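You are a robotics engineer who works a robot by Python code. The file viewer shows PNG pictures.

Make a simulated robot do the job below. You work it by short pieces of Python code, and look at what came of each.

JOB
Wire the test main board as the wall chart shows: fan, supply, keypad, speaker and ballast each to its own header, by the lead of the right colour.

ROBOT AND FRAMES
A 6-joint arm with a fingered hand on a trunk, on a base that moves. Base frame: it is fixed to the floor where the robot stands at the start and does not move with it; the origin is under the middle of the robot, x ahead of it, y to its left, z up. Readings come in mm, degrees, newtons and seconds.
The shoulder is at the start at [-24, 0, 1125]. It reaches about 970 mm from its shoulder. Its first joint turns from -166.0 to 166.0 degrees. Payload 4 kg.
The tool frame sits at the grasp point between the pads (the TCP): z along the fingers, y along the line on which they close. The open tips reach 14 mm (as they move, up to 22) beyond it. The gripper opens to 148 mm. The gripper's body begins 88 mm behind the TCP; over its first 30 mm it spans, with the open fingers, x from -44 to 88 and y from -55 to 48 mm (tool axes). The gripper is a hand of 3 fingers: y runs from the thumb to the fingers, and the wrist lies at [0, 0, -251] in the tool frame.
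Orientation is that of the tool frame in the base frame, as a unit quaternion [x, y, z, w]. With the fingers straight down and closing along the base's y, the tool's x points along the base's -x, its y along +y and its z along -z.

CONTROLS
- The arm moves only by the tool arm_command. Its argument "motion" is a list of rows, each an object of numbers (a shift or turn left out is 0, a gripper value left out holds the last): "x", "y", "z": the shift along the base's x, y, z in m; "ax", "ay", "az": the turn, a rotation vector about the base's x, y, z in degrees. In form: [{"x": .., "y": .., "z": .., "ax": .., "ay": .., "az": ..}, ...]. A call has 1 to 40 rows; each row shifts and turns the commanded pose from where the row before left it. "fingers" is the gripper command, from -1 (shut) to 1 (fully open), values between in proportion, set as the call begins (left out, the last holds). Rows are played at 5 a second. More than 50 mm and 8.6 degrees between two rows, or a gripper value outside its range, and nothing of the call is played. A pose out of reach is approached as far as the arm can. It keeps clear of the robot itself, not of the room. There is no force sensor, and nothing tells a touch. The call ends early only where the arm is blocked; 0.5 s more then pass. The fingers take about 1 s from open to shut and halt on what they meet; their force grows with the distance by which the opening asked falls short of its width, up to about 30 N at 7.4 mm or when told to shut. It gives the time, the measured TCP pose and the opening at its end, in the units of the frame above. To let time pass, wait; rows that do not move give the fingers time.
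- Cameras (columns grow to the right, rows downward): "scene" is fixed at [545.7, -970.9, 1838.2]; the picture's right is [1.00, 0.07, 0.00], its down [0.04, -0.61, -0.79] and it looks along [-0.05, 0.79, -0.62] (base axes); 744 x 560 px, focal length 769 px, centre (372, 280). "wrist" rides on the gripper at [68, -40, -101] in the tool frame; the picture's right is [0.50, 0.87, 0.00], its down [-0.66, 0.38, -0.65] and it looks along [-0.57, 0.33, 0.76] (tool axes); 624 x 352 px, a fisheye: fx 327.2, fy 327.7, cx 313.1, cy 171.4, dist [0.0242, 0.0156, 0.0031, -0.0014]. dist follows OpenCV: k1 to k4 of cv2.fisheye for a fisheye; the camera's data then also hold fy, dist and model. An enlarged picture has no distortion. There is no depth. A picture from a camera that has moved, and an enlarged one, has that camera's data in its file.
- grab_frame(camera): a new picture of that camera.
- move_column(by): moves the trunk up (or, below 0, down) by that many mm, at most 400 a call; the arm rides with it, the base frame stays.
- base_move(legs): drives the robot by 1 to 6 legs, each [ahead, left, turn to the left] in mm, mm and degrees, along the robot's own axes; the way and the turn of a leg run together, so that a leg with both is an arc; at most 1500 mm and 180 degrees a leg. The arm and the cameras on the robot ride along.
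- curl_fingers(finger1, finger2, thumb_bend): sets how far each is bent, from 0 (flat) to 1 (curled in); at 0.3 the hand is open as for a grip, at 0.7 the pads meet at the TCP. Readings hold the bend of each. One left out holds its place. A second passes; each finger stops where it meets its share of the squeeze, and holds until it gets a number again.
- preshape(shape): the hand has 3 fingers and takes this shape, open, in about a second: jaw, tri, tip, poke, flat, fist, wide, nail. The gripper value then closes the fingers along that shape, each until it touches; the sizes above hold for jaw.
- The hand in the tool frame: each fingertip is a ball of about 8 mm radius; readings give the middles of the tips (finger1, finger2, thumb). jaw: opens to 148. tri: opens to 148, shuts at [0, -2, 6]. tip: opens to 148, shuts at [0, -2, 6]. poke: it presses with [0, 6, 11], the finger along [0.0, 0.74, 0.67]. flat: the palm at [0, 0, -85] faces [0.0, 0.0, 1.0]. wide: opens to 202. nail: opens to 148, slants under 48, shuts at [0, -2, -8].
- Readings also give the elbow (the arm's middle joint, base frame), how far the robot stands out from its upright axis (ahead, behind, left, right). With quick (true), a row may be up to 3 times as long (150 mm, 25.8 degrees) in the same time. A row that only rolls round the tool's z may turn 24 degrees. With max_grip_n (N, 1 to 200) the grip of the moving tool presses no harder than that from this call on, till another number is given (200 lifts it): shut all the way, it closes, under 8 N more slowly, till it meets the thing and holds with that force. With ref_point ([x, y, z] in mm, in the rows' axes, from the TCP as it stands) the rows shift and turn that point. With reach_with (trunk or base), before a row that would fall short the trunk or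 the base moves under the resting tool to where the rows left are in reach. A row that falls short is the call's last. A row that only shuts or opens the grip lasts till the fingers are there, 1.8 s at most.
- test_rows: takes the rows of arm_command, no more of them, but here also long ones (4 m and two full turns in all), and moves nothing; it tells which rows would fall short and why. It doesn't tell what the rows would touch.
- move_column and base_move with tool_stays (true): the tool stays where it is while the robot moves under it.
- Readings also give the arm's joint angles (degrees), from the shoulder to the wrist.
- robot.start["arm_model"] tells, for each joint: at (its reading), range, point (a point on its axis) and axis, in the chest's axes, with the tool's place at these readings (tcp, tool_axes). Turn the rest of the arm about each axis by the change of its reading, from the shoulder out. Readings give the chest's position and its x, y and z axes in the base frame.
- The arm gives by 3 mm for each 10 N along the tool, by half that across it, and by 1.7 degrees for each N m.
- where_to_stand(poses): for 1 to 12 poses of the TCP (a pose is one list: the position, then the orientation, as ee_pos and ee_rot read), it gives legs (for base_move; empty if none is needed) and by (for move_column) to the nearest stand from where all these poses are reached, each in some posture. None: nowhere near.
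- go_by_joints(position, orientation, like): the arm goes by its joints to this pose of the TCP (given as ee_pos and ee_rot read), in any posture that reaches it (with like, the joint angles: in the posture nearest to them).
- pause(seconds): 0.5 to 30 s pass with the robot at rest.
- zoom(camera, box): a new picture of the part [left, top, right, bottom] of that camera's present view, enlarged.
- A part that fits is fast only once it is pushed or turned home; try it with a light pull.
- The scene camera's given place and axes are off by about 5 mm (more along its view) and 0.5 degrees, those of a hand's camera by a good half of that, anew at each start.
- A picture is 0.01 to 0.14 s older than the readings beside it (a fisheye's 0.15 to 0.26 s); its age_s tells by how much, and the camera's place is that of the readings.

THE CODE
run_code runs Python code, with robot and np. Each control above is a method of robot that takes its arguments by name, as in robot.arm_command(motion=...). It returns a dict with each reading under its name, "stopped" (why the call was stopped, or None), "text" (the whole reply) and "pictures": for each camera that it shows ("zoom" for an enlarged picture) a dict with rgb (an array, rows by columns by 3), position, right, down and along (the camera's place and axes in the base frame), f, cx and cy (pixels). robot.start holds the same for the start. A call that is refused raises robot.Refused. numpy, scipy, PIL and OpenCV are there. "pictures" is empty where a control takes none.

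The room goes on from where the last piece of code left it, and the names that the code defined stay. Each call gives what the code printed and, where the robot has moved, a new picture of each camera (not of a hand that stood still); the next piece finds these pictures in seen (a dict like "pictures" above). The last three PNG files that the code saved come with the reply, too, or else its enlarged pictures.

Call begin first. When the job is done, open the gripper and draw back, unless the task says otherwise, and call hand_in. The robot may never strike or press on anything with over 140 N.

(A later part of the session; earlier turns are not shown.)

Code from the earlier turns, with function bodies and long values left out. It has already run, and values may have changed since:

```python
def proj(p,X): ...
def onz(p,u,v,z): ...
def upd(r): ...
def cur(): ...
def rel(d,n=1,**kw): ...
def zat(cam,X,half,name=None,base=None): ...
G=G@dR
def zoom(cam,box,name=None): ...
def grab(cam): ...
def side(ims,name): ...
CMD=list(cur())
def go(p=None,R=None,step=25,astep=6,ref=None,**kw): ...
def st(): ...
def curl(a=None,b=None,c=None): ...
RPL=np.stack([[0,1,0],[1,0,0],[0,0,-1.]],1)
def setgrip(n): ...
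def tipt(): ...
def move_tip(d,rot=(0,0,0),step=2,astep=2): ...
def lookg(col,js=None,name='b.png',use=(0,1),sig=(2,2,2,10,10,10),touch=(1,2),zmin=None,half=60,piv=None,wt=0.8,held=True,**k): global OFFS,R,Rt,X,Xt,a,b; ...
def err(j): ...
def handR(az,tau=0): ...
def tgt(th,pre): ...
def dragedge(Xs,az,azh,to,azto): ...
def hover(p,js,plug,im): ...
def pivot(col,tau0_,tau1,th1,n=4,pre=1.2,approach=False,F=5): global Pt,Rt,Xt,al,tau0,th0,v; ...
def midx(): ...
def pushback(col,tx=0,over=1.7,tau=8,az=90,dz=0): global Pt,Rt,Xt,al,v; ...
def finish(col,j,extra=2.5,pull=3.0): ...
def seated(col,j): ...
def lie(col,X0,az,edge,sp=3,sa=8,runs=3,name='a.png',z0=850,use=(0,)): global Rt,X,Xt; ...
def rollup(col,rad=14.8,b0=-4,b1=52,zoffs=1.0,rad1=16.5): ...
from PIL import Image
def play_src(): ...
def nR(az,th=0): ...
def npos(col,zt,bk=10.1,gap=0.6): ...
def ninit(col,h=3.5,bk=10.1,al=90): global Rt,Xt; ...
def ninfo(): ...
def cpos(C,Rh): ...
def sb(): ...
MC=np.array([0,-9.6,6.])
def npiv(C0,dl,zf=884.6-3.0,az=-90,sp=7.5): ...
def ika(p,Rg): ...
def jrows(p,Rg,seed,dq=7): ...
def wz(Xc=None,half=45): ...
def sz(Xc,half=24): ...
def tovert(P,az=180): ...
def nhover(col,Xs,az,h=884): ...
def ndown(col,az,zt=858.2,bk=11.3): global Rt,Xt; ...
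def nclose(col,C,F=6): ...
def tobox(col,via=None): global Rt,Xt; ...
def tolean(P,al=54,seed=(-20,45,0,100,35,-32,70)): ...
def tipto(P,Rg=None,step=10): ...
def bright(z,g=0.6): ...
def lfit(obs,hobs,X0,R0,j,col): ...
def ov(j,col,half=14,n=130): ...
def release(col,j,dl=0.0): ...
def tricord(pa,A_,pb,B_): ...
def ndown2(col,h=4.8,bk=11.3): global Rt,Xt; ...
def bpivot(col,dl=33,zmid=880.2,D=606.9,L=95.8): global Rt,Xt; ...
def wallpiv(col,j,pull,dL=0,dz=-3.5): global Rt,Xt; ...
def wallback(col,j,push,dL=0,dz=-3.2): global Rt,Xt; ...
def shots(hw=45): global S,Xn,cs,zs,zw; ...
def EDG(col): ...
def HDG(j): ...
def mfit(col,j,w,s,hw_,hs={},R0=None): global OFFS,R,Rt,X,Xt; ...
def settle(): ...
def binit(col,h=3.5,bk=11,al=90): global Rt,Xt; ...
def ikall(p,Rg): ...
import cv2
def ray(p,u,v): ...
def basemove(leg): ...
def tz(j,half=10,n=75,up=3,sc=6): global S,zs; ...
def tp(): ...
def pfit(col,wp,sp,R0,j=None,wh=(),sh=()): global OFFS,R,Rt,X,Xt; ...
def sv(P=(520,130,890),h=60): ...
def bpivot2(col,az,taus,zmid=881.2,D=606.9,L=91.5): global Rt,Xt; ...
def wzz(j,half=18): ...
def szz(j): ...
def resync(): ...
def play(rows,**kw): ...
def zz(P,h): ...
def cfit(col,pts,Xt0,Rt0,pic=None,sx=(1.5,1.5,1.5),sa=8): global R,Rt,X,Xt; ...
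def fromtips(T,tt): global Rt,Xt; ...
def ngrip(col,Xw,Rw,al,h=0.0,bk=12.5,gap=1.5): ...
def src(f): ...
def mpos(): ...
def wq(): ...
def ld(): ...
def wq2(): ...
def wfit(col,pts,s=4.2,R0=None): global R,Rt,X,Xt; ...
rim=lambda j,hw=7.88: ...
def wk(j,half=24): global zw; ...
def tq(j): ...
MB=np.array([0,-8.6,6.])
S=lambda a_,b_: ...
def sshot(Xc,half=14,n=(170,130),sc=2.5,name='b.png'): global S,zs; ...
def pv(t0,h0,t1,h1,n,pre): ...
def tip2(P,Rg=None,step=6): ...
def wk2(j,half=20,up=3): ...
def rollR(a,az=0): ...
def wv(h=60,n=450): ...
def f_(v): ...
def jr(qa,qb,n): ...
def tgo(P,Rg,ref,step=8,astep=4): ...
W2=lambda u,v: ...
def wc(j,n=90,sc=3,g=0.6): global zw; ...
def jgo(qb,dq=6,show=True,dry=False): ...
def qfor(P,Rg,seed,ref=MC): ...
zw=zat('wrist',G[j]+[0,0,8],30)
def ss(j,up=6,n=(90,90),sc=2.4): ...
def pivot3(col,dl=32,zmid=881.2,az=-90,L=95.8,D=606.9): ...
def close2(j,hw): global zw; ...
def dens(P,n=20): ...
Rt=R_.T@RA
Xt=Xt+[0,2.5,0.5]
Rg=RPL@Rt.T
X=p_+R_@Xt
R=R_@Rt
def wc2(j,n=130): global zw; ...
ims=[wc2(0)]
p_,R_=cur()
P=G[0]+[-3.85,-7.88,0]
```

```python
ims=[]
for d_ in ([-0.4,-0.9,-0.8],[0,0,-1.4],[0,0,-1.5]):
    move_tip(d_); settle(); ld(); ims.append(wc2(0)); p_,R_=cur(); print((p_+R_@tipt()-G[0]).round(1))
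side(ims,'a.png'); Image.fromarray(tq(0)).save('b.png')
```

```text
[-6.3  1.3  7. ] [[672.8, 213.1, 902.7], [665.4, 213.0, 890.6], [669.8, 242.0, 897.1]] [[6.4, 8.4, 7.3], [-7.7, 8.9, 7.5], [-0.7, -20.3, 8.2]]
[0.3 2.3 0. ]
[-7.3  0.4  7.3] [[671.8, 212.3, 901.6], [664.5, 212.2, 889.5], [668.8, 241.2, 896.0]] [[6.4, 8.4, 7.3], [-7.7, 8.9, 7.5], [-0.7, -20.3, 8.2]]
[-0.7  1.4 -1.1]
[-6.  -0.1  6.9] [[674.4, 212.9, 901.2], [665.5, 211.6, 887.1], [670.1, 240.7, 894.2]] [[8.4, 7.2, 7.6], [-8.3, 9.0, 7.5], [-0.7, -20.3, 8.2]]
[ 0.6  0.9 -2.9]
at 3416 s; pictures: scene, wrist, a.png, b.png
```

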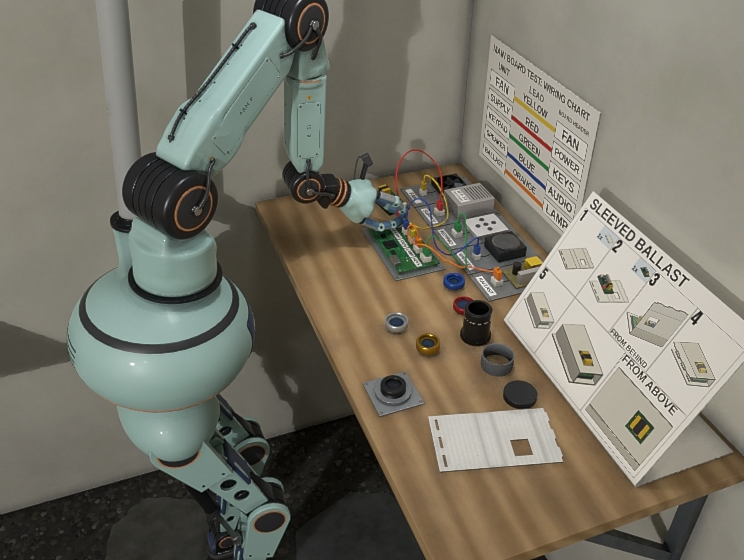

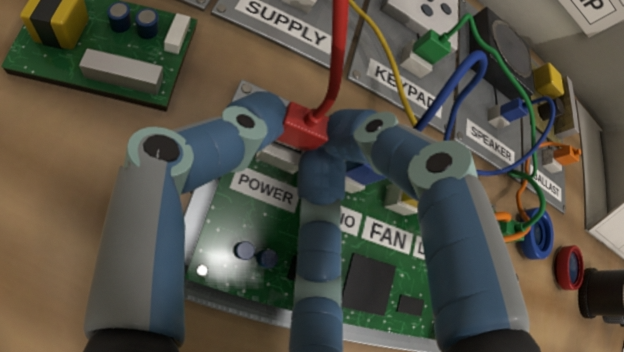

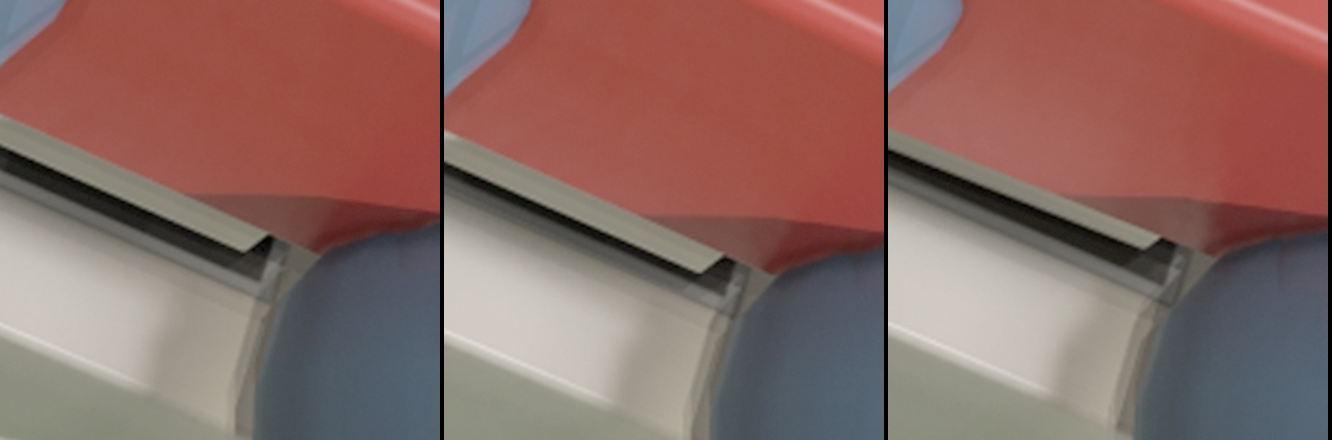

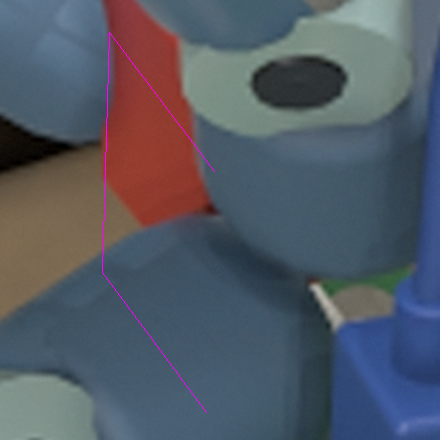

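```python
ims=[]; t_=[]
for d_ in ([-0.7,-0.3,-0.4],[0,0,-1.3],[0,0,-1.3]):
    move_tip(d_); settle(); ld(); ims.append(wc2(0)); t_.append(tq(0)); p_,R_=cur(); print((p_+R_@tipt()-G[0]).round(1))
side(ims,'a.png'); side(t_,'b.png')
```

```text
[-6.7 -0.3  7.1] [[673.0, 212.5, 901.0], [664.0, 212.6, 887.6], [668.7, 240.2, 893.9]] [[8.4, 7.2, 7.6], [-7.8, 7.5, 7.1], [-0.7, -20.3, 8.2]]
[-0.8  0.4 -3.2]
[-6.6  0.2  7.4] [[673.1, 213.0, 900.1], [664.1, 213.1, 886.6], [668.8, 240.7, 892.9]] [[8.4, 7.2, 7.6], [-7.8, 7.5, 7.1], [-0.7, -20.3, 8.2]]
[-0.7  0.9 -4.1]
[-7.8  1.3  7.5] [[671.8, 212.9, 899.7], [663.4, 213.0, 885.6], [667.6, 241.8, 891.8]] [[9.1, 8.3, 7.1], [-7.3, 8.7, 7.4], [-0.7, -20.3, 8.2]]
[-1.9  2.  -5.3]
at 3419 s; pictures: scene, wrist, a.png, b.png
```

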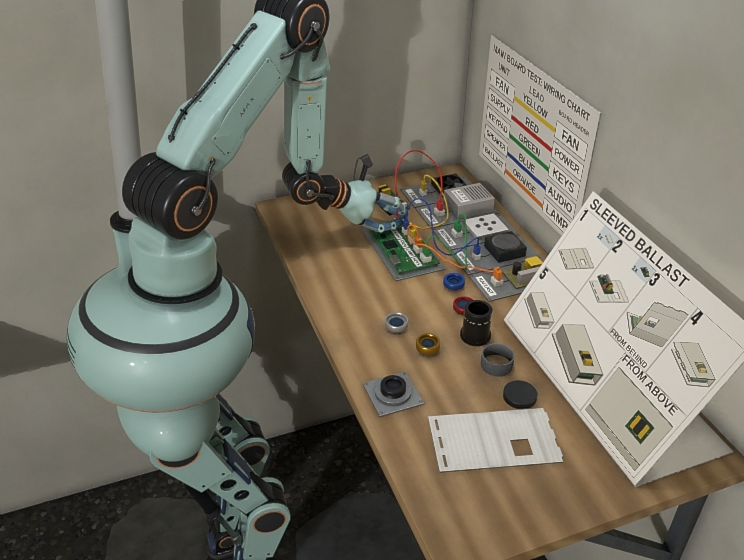

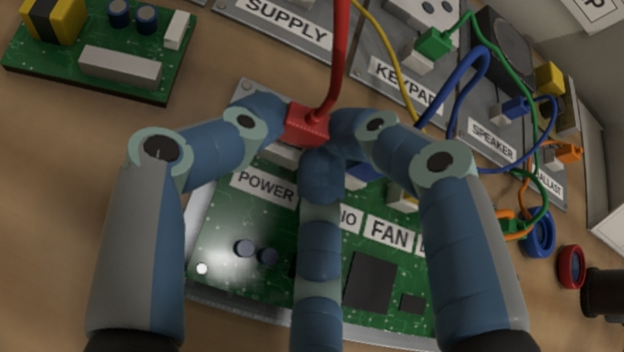

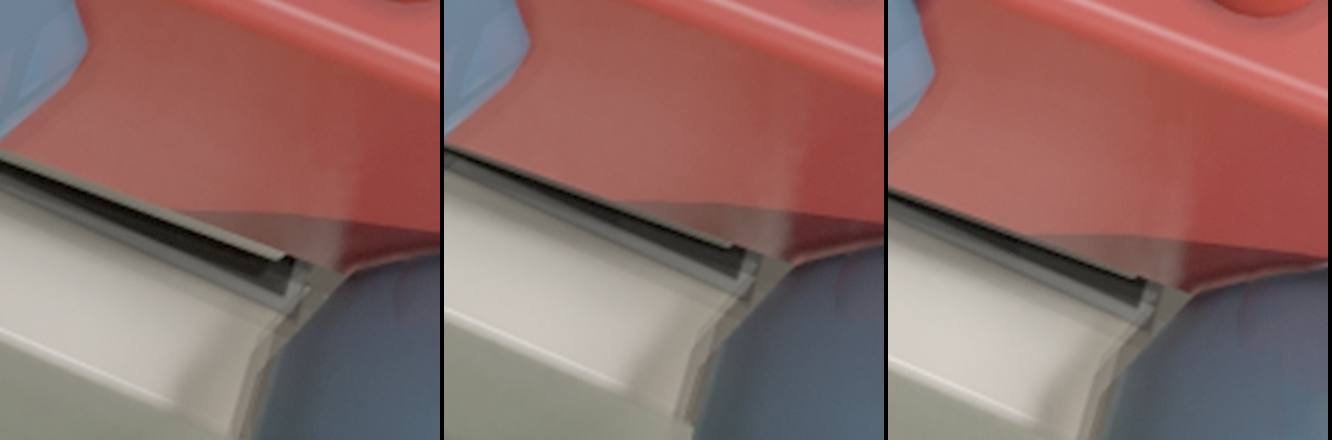

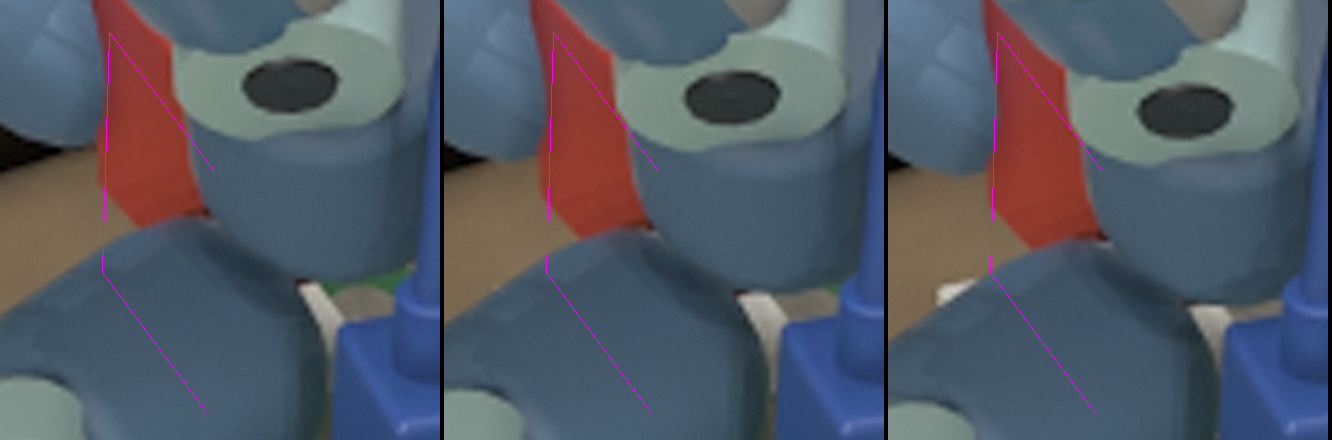

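```python
t_=[]
for d_ in ([0.7,0,-1.2],[0.3,0,-1.2],[0,0,-1.0]):
    move_tip(d_); settle(); ld(); t_.append(tq(0))
side(t_,'a.png'); Image.fromarray(wv(45,600)).save('b.png')
```

```text
[-8.4  1.1  8.2] [[671.9, 212.7, 899.2], [663.5, 212.8, 885.1], [667.7, 241.6, 891.3]] [[9.1, 8.3, 7.1], [-7.3, 8.7, 7.4], [-0.7, -20.3, 8.2]]
[-7.6  0.6 10.5] [[673.0, 212.2, 900.3], [664.6, 212.3, 886.2], [668.8, 241.1, 892.4]] [[9.1, 8.3, 7.1], [-7.3, 8.7, 7.4], [-0.7, -20.3, 8.2]]
[-8.1 -0.   9. ] [[672.5, 211.5, 897.8], [664.0, 212.1, 885.1], [667.7, 240.0, 890.3]] [[9.1, 8.3, 7.1], [-6.1, 8.2, 6.6], [-0.6, -19.9, 7.5]]
at 3422 s; pictures: scene, wrist, a.png, b.png
```

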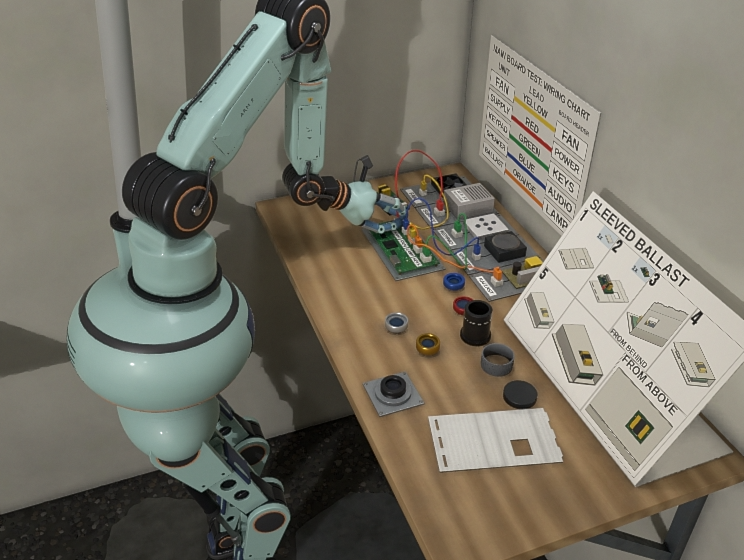

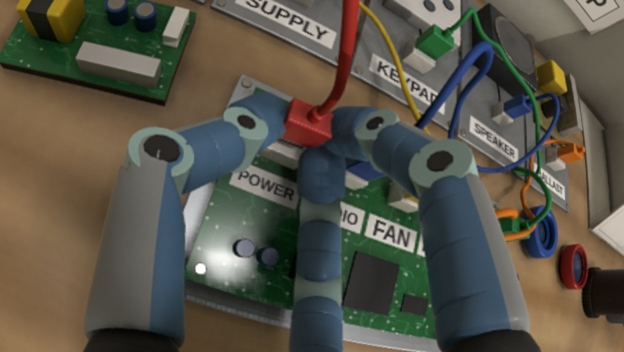

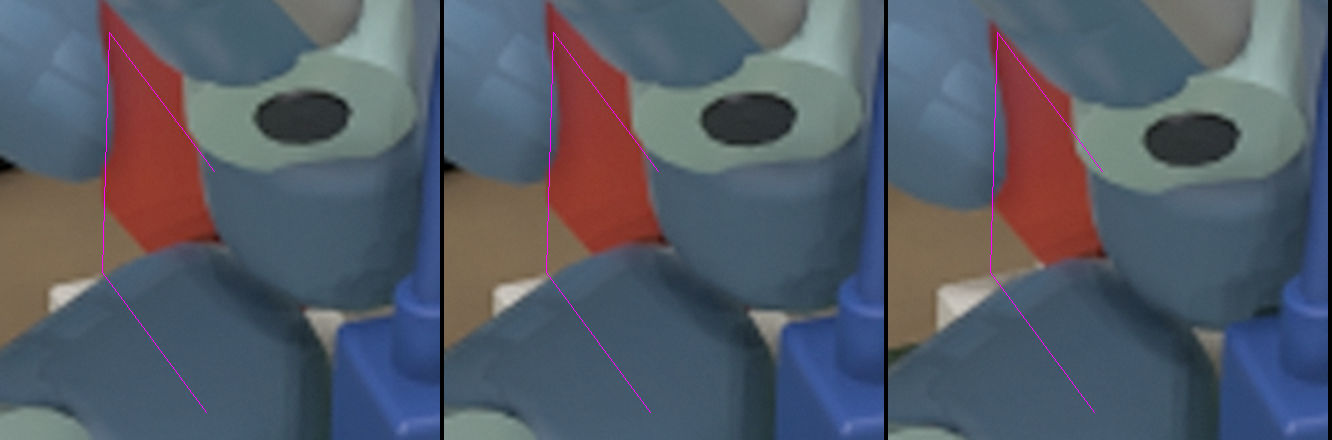

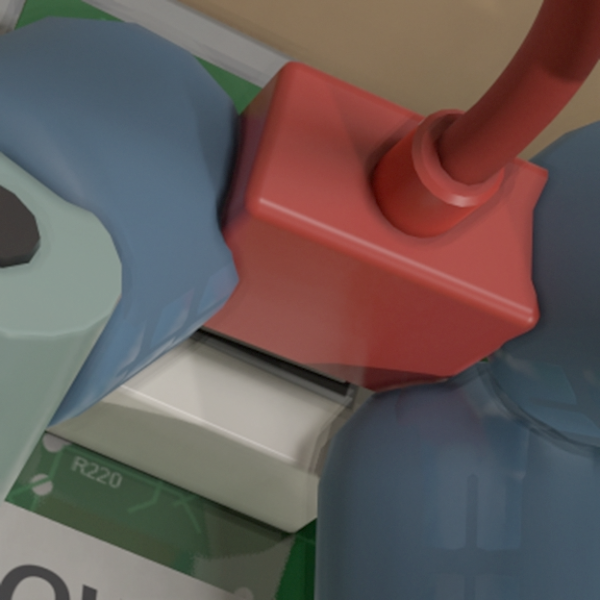

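```python
Xw=G[0]+[0,0,5]; p_,R_=cur(); Xt=(Xw-p_)@R_; Rt=R_.T@RPL
lookg('red',sig=(1.5,1.8,1.5,5,5,4),runs=3); print(err(0)); ninfo()
p_,R_=cur(); Xn=X.copy(); X=X+[0,0,3]; close2(0,7.88)
```

```text
gfit [(143.4, 0.0, 0.0), (141.8, 0.6, 2.0), (141.5, 0.4, 1.1)] (299.4, 292.9, array([44.5, 12. ]))
plug [674.1 227.  880.2] nose [0.036, -0.023, -0.999] wid [-0.013, 1.0, -0.023] offs [-0.8 -0.1 -0.7]
alpha -6.0 nx -55.9 tips in plug [[-16.1, -0.6, -17.9], [-15.2, -9.5, -5.6], [12.6, -5.2, -11.3]]
(array([ 1.3, -0.4, -5.5]), array([-1.3, -2.1,  0.7]))
tips in plug (nominal) [[-12.5, -2.3, -17.5], [-11.6, -10.7, -4.9], [12.5, -5.7, -12.3]] alpha 56.0 x in tool [-0.1 -1.   0. ]
[9.6, 5, -20.2] [454.9 -37.4]
[9.6, -5, -20.2] [350.6 268.4]
[-9.6, -5, -20.2] [964.9 539.8]
[9.6, -5, 0] [165.1 498.5]
[-6.5, -2.5, 8] [560.8 688.9]
[6.5, -2.5, 8] [213.3 543.4]
[array([583., 764.]), array([644., 567.]), array([228., 377.]), array([157., 576.])]
at 3422 s; pictures: b.png, a.png
```

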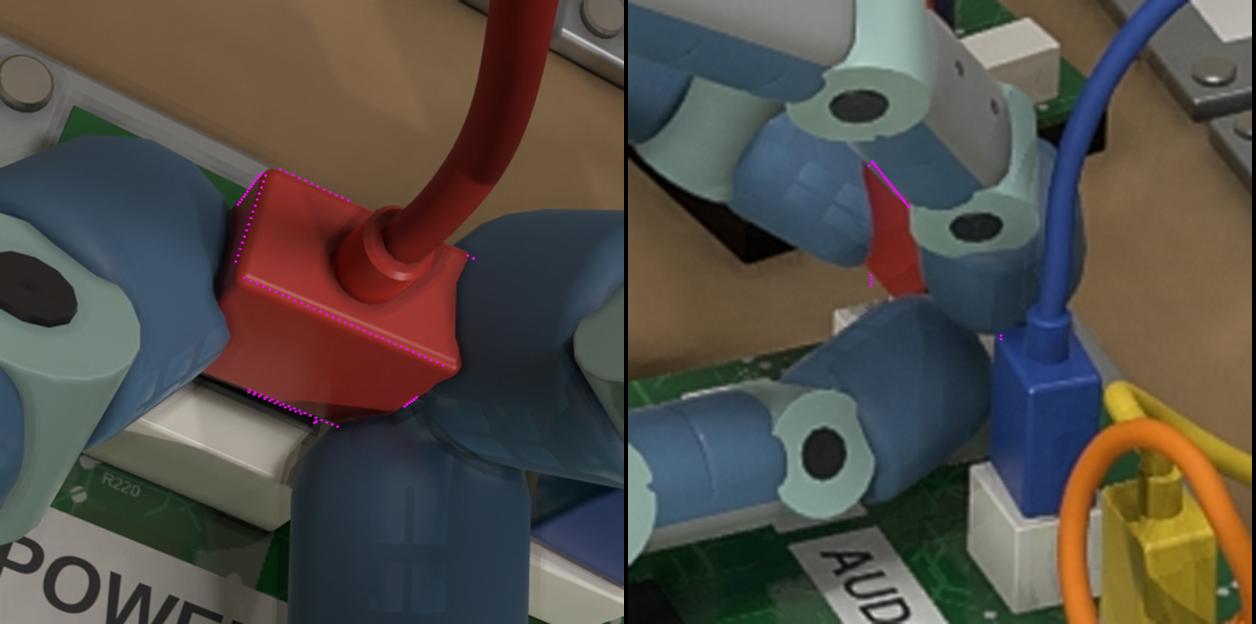

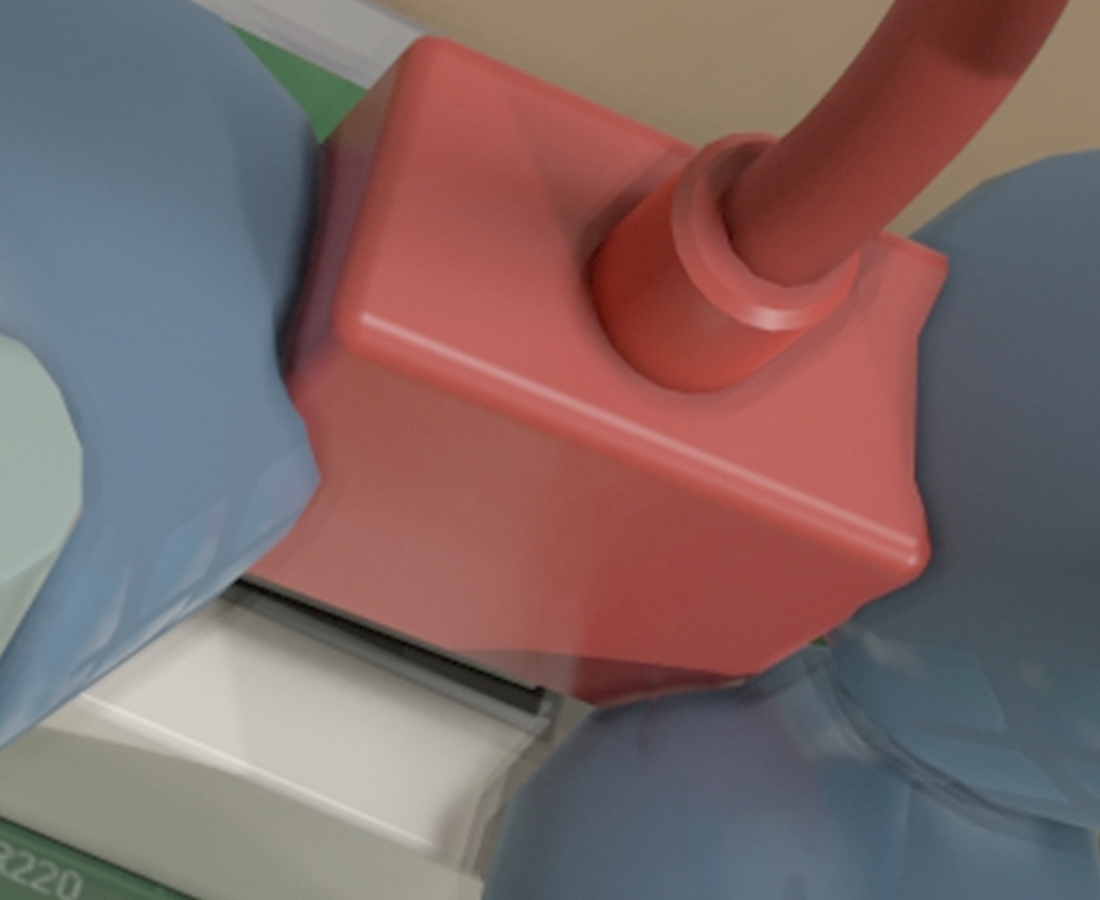

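```python
t_=[]
rel([1.0,0.8,0.5]); setgrip(19); curl(None,None,0.75); settle(); ld(); t_.append(tq(0))
for d_ in ([0.4,0,-1.5],[0,0,-1.3]):
    rel(d_); settle(); ld(); t_.append(tq(0))
side(t_,'a.png'); Image.fromarray(wv(50,600)).save('b.png')
```

```text
[-9.4  1.3  8.3] [[672.9, 211.8, 896.5], [664.2, 212.6, 884.0], [668.8, 240.2, 889.5]] [[8.6, 10.2, 8.2], [-6.6, 9.8, 7.4], [-0.4, -17.9, 8.9]]
[-9.6  1.5  9.8] [[673.1, 212.0, 896.5], [664.4, 212.8, 884.0], [669.0, 240.4, 889.5]] [[8.6, 10.2, 8.2], [-6.6, 9.8, 7.4], [-0.4, -17.9, 8.9]]
[-9.5  1.7 10.7] [[673.2, 212.2, 896.1], [664.5, 213.0, 883.6], [669.1, 240.6, 889.1]] [[8.6, 10.2, 8.2], [-6.6, 9.8, 7.4], [-0.4, -17.9, 8.9]]
at 3426 s; pictures: scene, wrist, a.png, b.png
```

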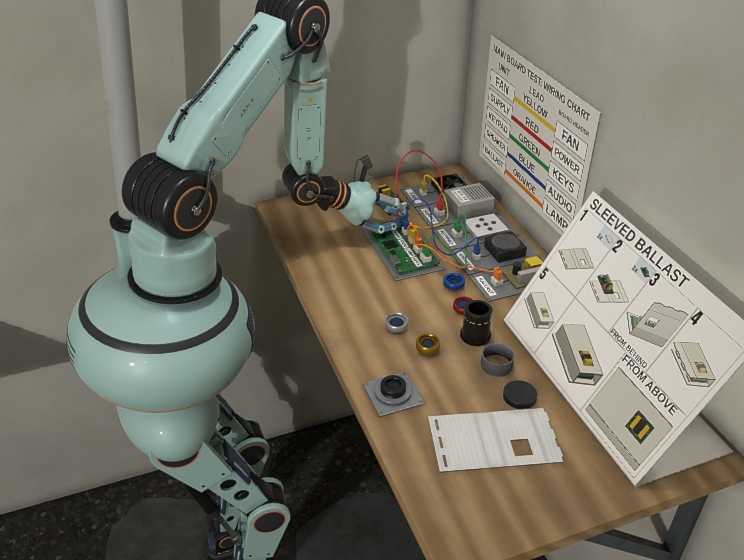

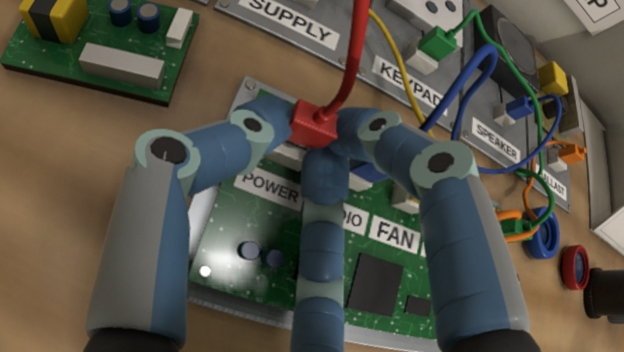

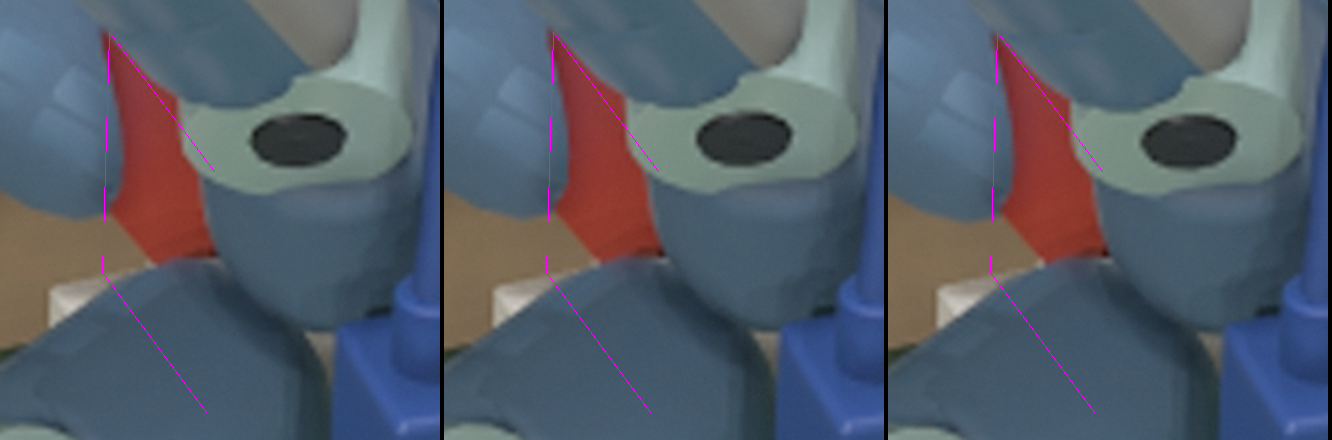

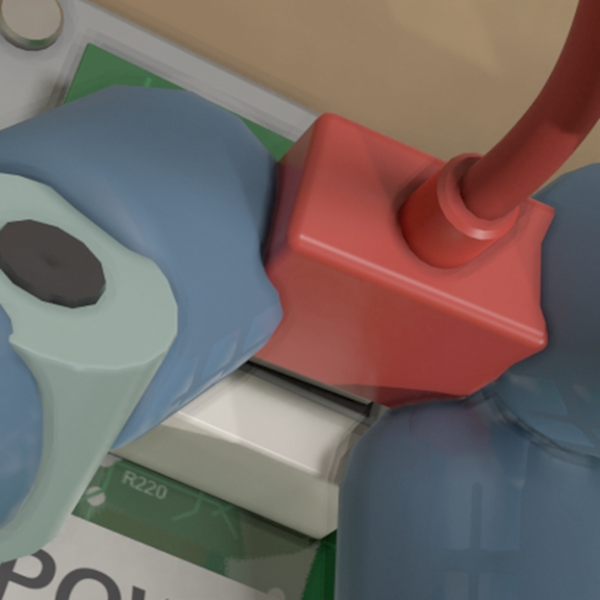

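```python
rel([-1.2,-1.3,2.6]); setgrip(5); t_=[tq(0)]; curl(0.66,0.68,0.585); settle(); ld(); t_.append(tq(0)); w0=wv(55,440)
upd(robot.pause(seconds=3)); ld(); t_.append(tq(0))
side(t_,'a.png'); side([w0,wv(55,440)],'b.png')
```

```text
[-7.   0.2  7.4] [[674.9, 210.5, 895.3], [663.3, 213.0, 881.4], [669.3, 254.6, 889.9]] [[8.7, 9.1, 8.6], [-9.3, 7.1, 6.2], [-0.1, -34.8, 7.4]]
[-7.   0.2  7.3] [[674.9, 210.5, 895.2], [661.8, 212.9, 881.4], [669.3, 254.6, 889.8]] [[8.7, 9.1, 8.6], [-10.0, 7.2, 4.9], [-0.1, -34.8, 7.4]]
at 3432 s; pictures: scene, wrist, a.png, b.png
```

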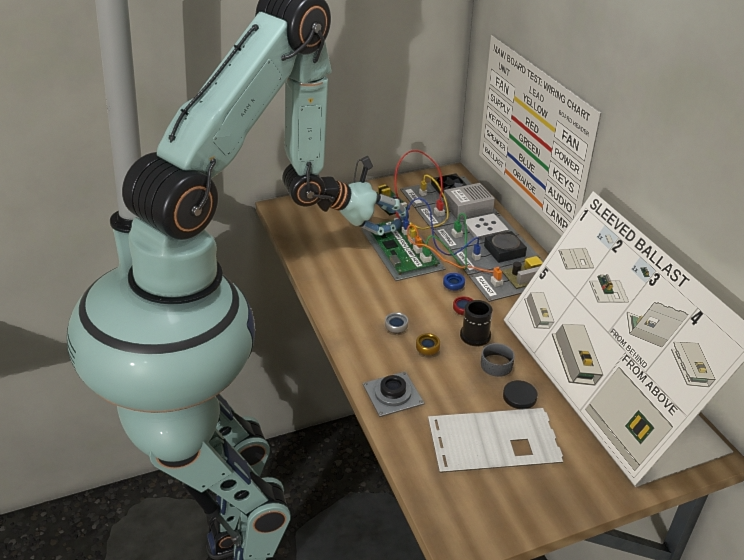

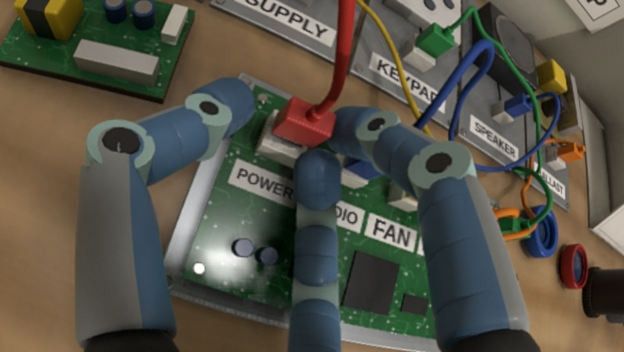

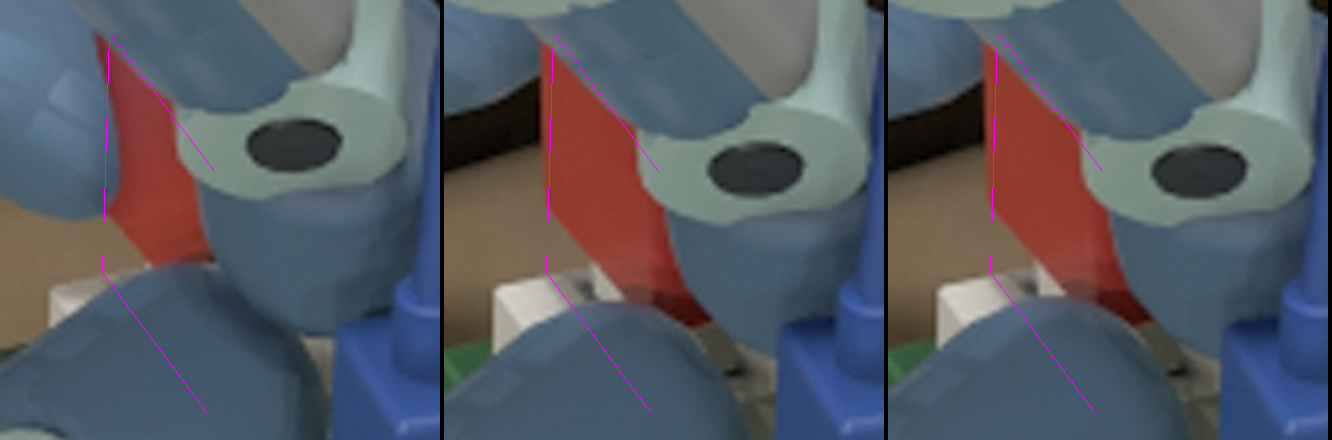

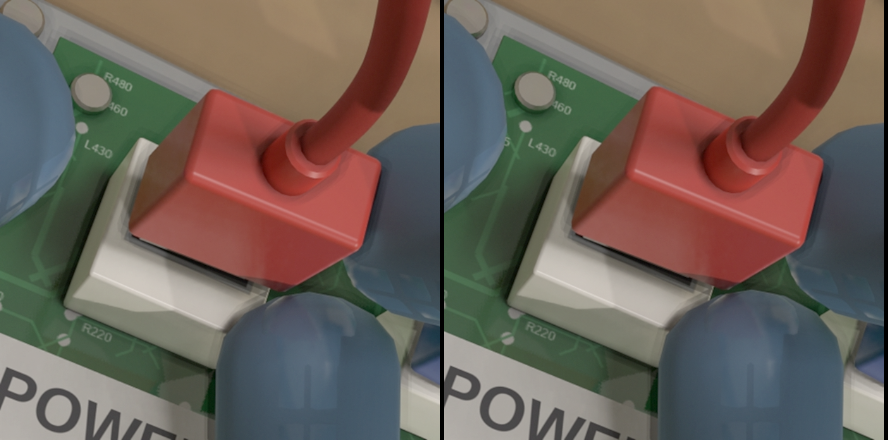

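```python
rel([0,-2.2,0],2); settle(); ld(); t_=[tq(0)]; w0=wv(55,440)
upd(robot.pause(seconds=2)); rel([-3,0,0.5],2); settle(); ld(); t_.append(tq(0))
side(t_,'a.png'); side([w0,wv(55,440)],'b.png')
```

```text
[-8.7  0.4  6.9] [[673.2, 208.5, 894.8], [661.3, 213.8, 881.3], [667.5, 252.6, 889.5]] [[8.7, 9.1, 8.6], [-9.2, 4.3, 5.8], [-0.1, -34.8, 7.4]]
[-8.2 -0.1  5.3] [[672.9, 208.6, 898.0], [659.6, 211.3, 879.1], [664.5, 248.1, 888.8]] [[13.5, 8.4, 8.1], [-9.7, 6.3, 7.0], [0.1, -30.8, 6.6]]
at 3438 s; pictures: scene, wrist, a.png, b.png
```

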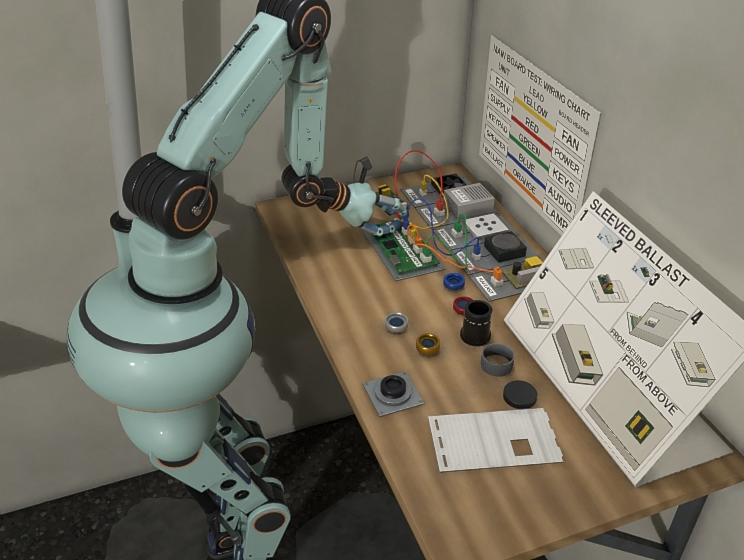

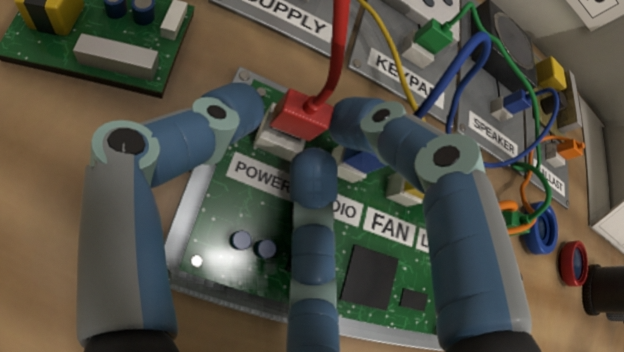

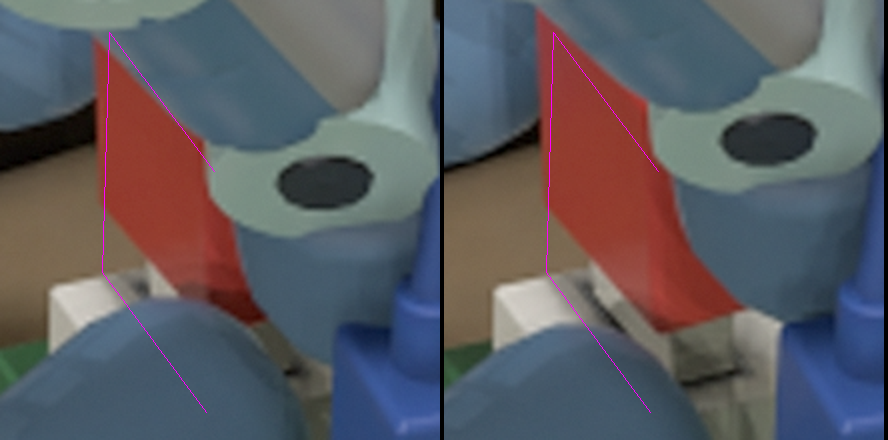

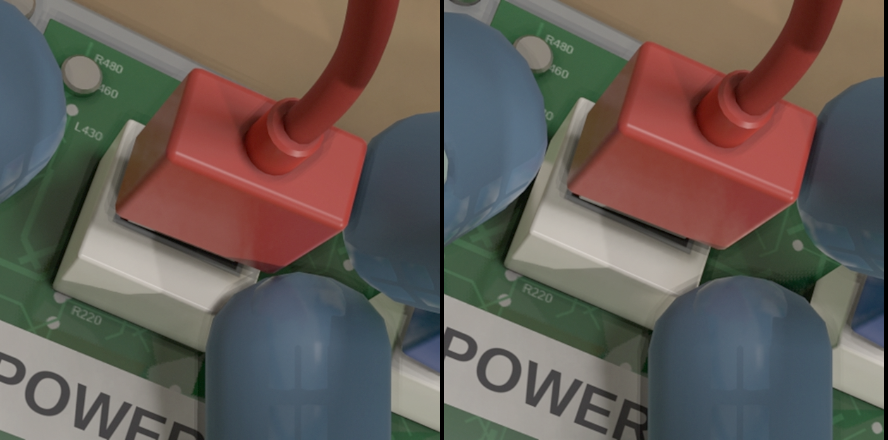

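```python
rel([-6,-0.5,1.5],3); settle(); t_=[tq(0)]; rel([-10,0,7],3); settle(); t_.append(tq(0)); c0=CMD[0]+CMD[1]@MC
ok=tgo([c0[0]-16,c0[1]-2,c0[2]+16],handR(180,50),MC,step=5,astep=3); print(ok); t_.append(tq(0))
if ok: ok=tgo([620,195,955],handR(180,43),MC,step=10)
if ok: ok=tgo([622,150,1015],handR(180,42),MC,step=10)
st(); side(t_,'a.png'); zoom('scene',[340,130,520,270],'b.png');
```

```text
True
t 3445.6 p [ 612.   141.  1027.3] -cmd [-6.   0.6  7.8] [0.3 0.2 0.6] q [-19.5, 5.9, 0.0, 144.5, 40.3, -21.0, 64.4] tips [[15.2, 9.3, 8.4], [-9.7, 6.3, 7.0], [0.1, -30.8, 6.6]] [0.64, 0.68, 0.58]
at 3446 s; pictures: scene, wrist, a.png, b.png
```

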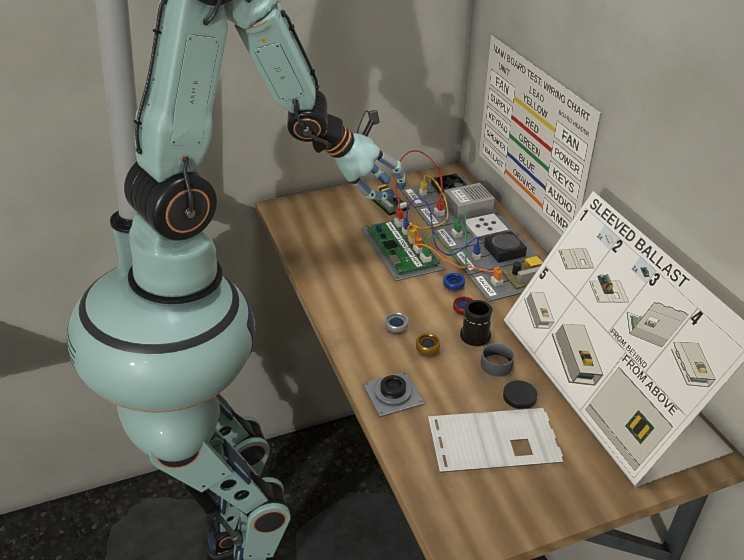

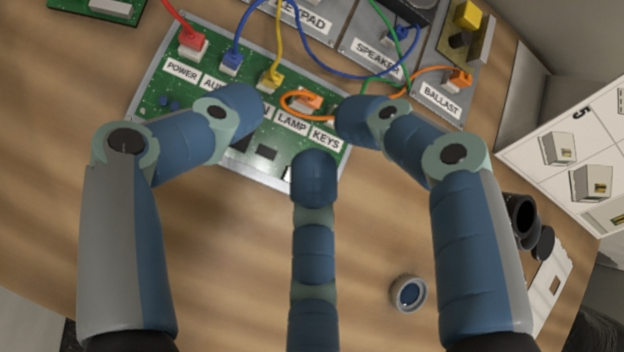

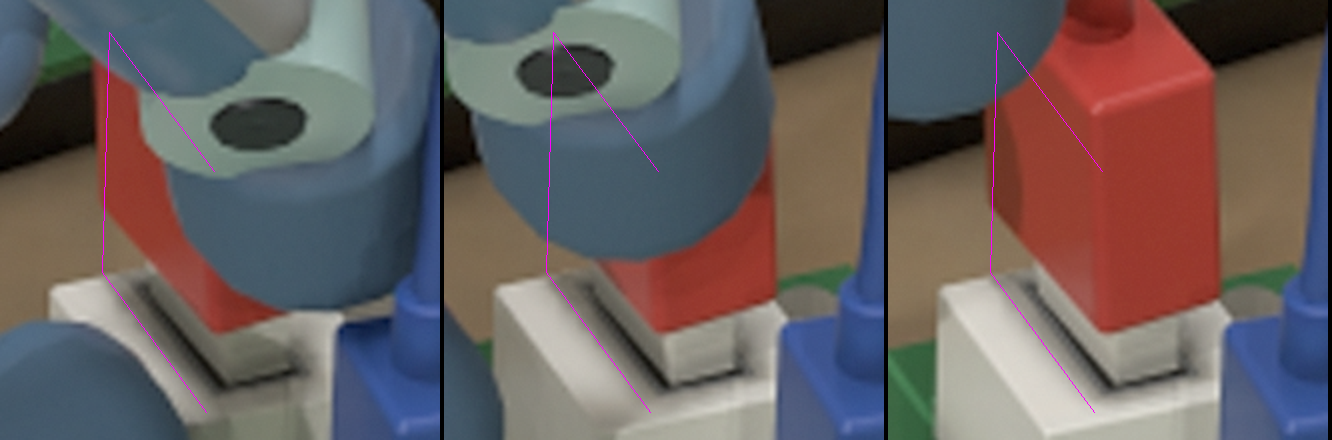

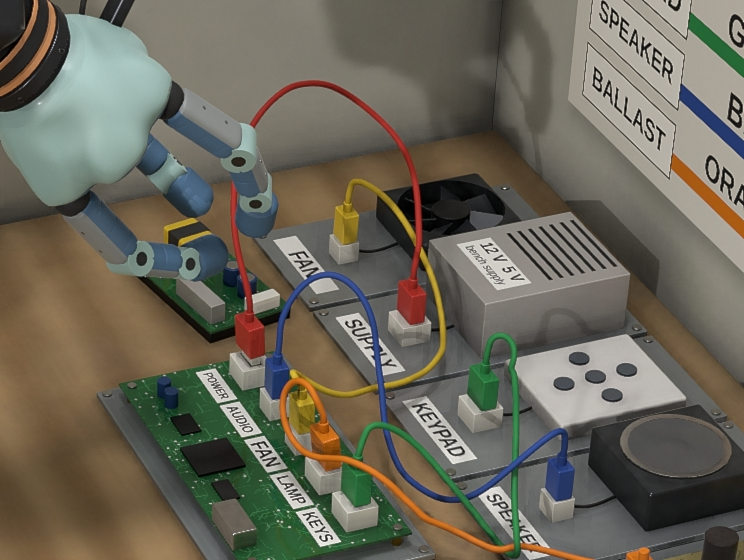

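```python
qb=qfor([590,120,1045],handR(180,0),[-10,20,0,110,0,45,100]); ok=jgo(qb); settle(); st()
go([570,160,1045],handR(225,0),ref=MB,step=15,astep=8); go([570,200,1050],handR(-70,15),ref=MB,step=15,astep=8)
setgrip(10); curl(0.66,0.66,0.5); curl(0.70,0.70,0.52); settle(); st()
wa=grab('wrist'); sa=zoom('scene',[340,130,520,270]); side([cv2.resize(wa['rgb'],(936,528)),sa['rgb']],'a.png')
```

```text
path [[610.0, 140.0, 1026.0], [616.0, 169.0, 1022.0], [615.0, 181.0, 1022.0], [608.0, 174.0, 1025.0], [599.0, 150.0, 1034.0], [590.0, 110.0, 1051.0]]
t 3449.4 p [ 591.5  110.4 1051. ] -cmd [-6.3 -0.6  6.6] [0.6 0.1 0.3] q [-9.5, 10.3, 0.0, 115.6, -1.2, 48.4, 99.7] tips [[15.2, 9.3, 8.4], [-9.7, 6.3, 7.0], [0.1, -30.8, 6.6]] [0.64, 0.68, 0.58]
t 3456.4 p [ 571.7  201.5 1062.3] -cmd [-6.9 -0.   6.5] [-0.5  0.3  0.3] q [-13.8, 11.5, 0.0, 113.3, 16.4, 53.0, -17.2] tips [[7.9, 3.9, 6.5], [-7.5, 4.0, 6.7], [-0.1, -41.4, 6.5]] [0.7, 0.7, 0.52]
at 3456 s; pictures: scene, wrist, a.png
```

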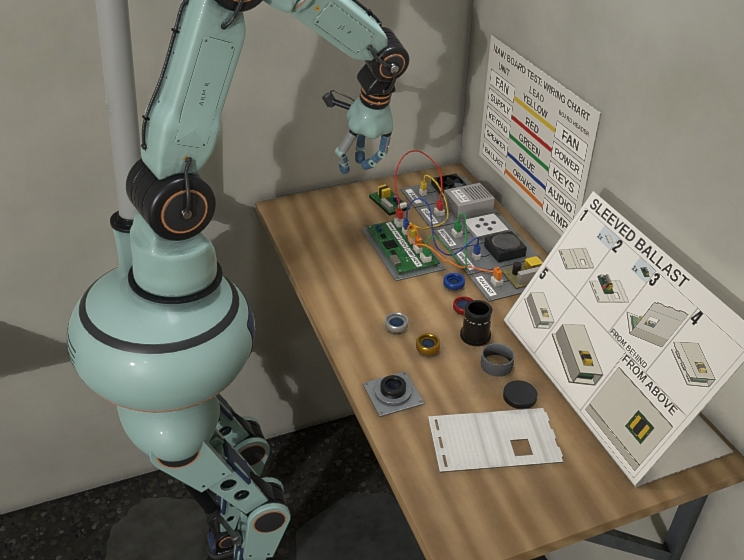

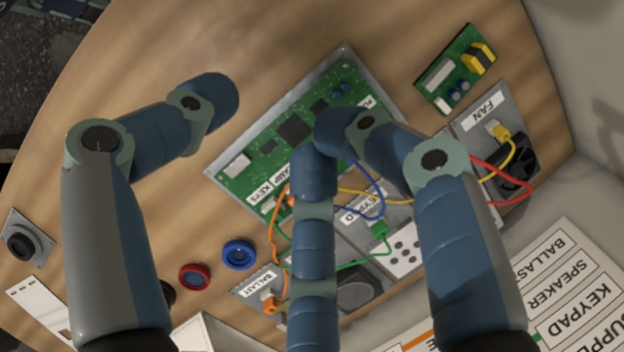

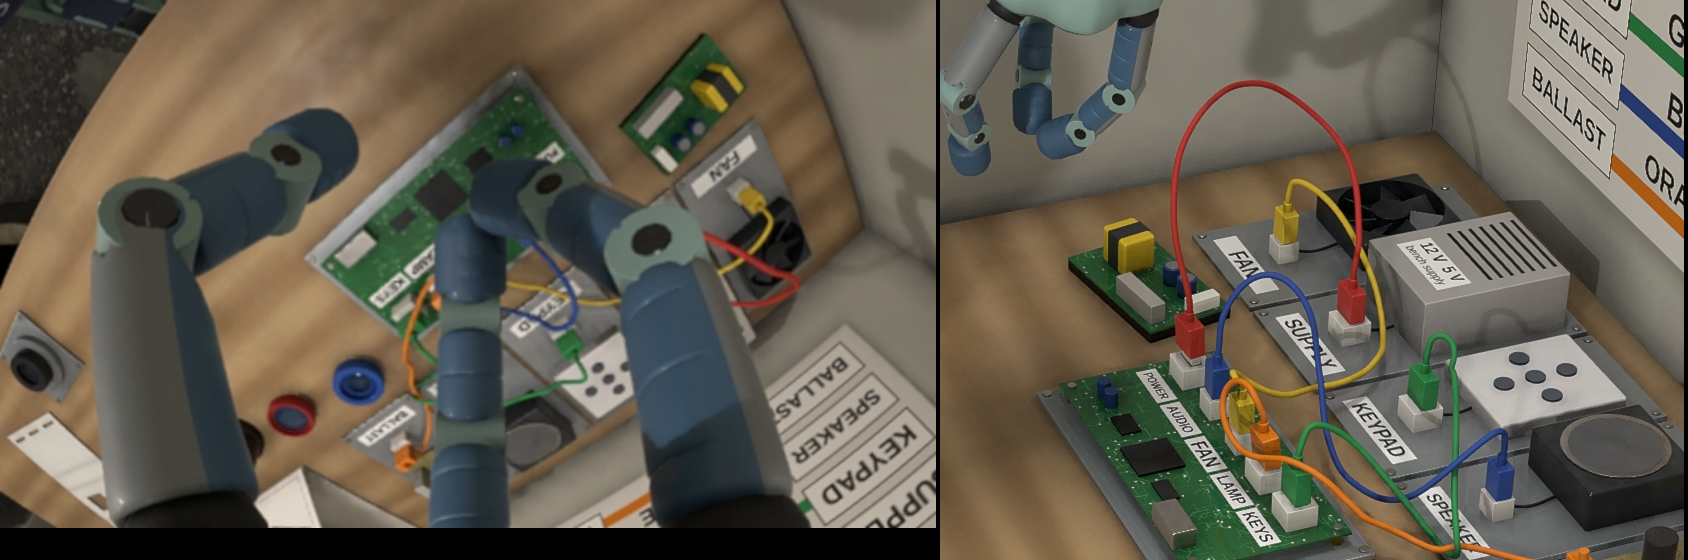

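```python
go([585,130,1045],handR(-100,18),ref=MB,step=15,astep=6); settle(); settle()
wa=grab('wrist'); sa=zoom('scene',[340,130,520,270]); side([cv2.resize(wa['rgb'],(936,528)),sa['rgb']],'a.png')
def redmask(im):
    f=im.astype(float); return (f[...,0]>1.9*f[...,1])&(f[...,0]>1.9*f[...,2])&(f[...,0]>50)
mk=redmask(wa['rgb']); dt=cv2.distanceTransform((~mk).astype(np.uint8),cv2.DIST_L2,3)
spts=np.array([(1189,305),(1182,270),(1175,230),(1174,190),(1179,150),(1194,118),(1220,94),(1255,83),(1290,94),(1325,124),(1348,160),(1357,200),(1358,245)])-[940,0]
for u in spts:
    Ps=np.array([onz(sa,u[0],u[1],z_) for z_ in np.arange(890,1060,1.0)]); uv=proj(wa,Ps); ok_=(uv[:,0]>0)&(uv[:,0]<623)&(uv[:,1]>0)&(uv[:,1]<351)
    d_=np.where(ok_,dt[np.clip(uv[:,1].round().astype(int),0,351),np.clip(uv[:,0].round().astype(int),0,623)],99); idx=np.where(d_<0.5)[0]
    gs=np.split(idx,np.where(np.diff(idx)>1)[0]+1) if len(idx) else []
    print(u,[Ps[g].mean(0).round().tolist() for g in gs])
```

```text
[249 305] [[671.0, 227.0, 914.0], [666.0, 218.0, 920.0]]
[242 270] [[667.0, 231.0, 935.0]]
[235 230] []
[234 190] []
[239 150] []
[254 118] [[660.0, 205.0, 1045.0]]
[280  94] [[683.0, 224.0, 1046.0]]
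[315  83] []
[350  94] []
[385 124] [[782.0, 295.0, 972.0]]
[408 160] [[792.0, 282.0, 952.0]]
[417 200] [[793.0, 270.0, 932.0]]
[418 245] [[787.0, 253.0, 913.0]]
at 3459 s; pictures: scene, wrist, a.png
```

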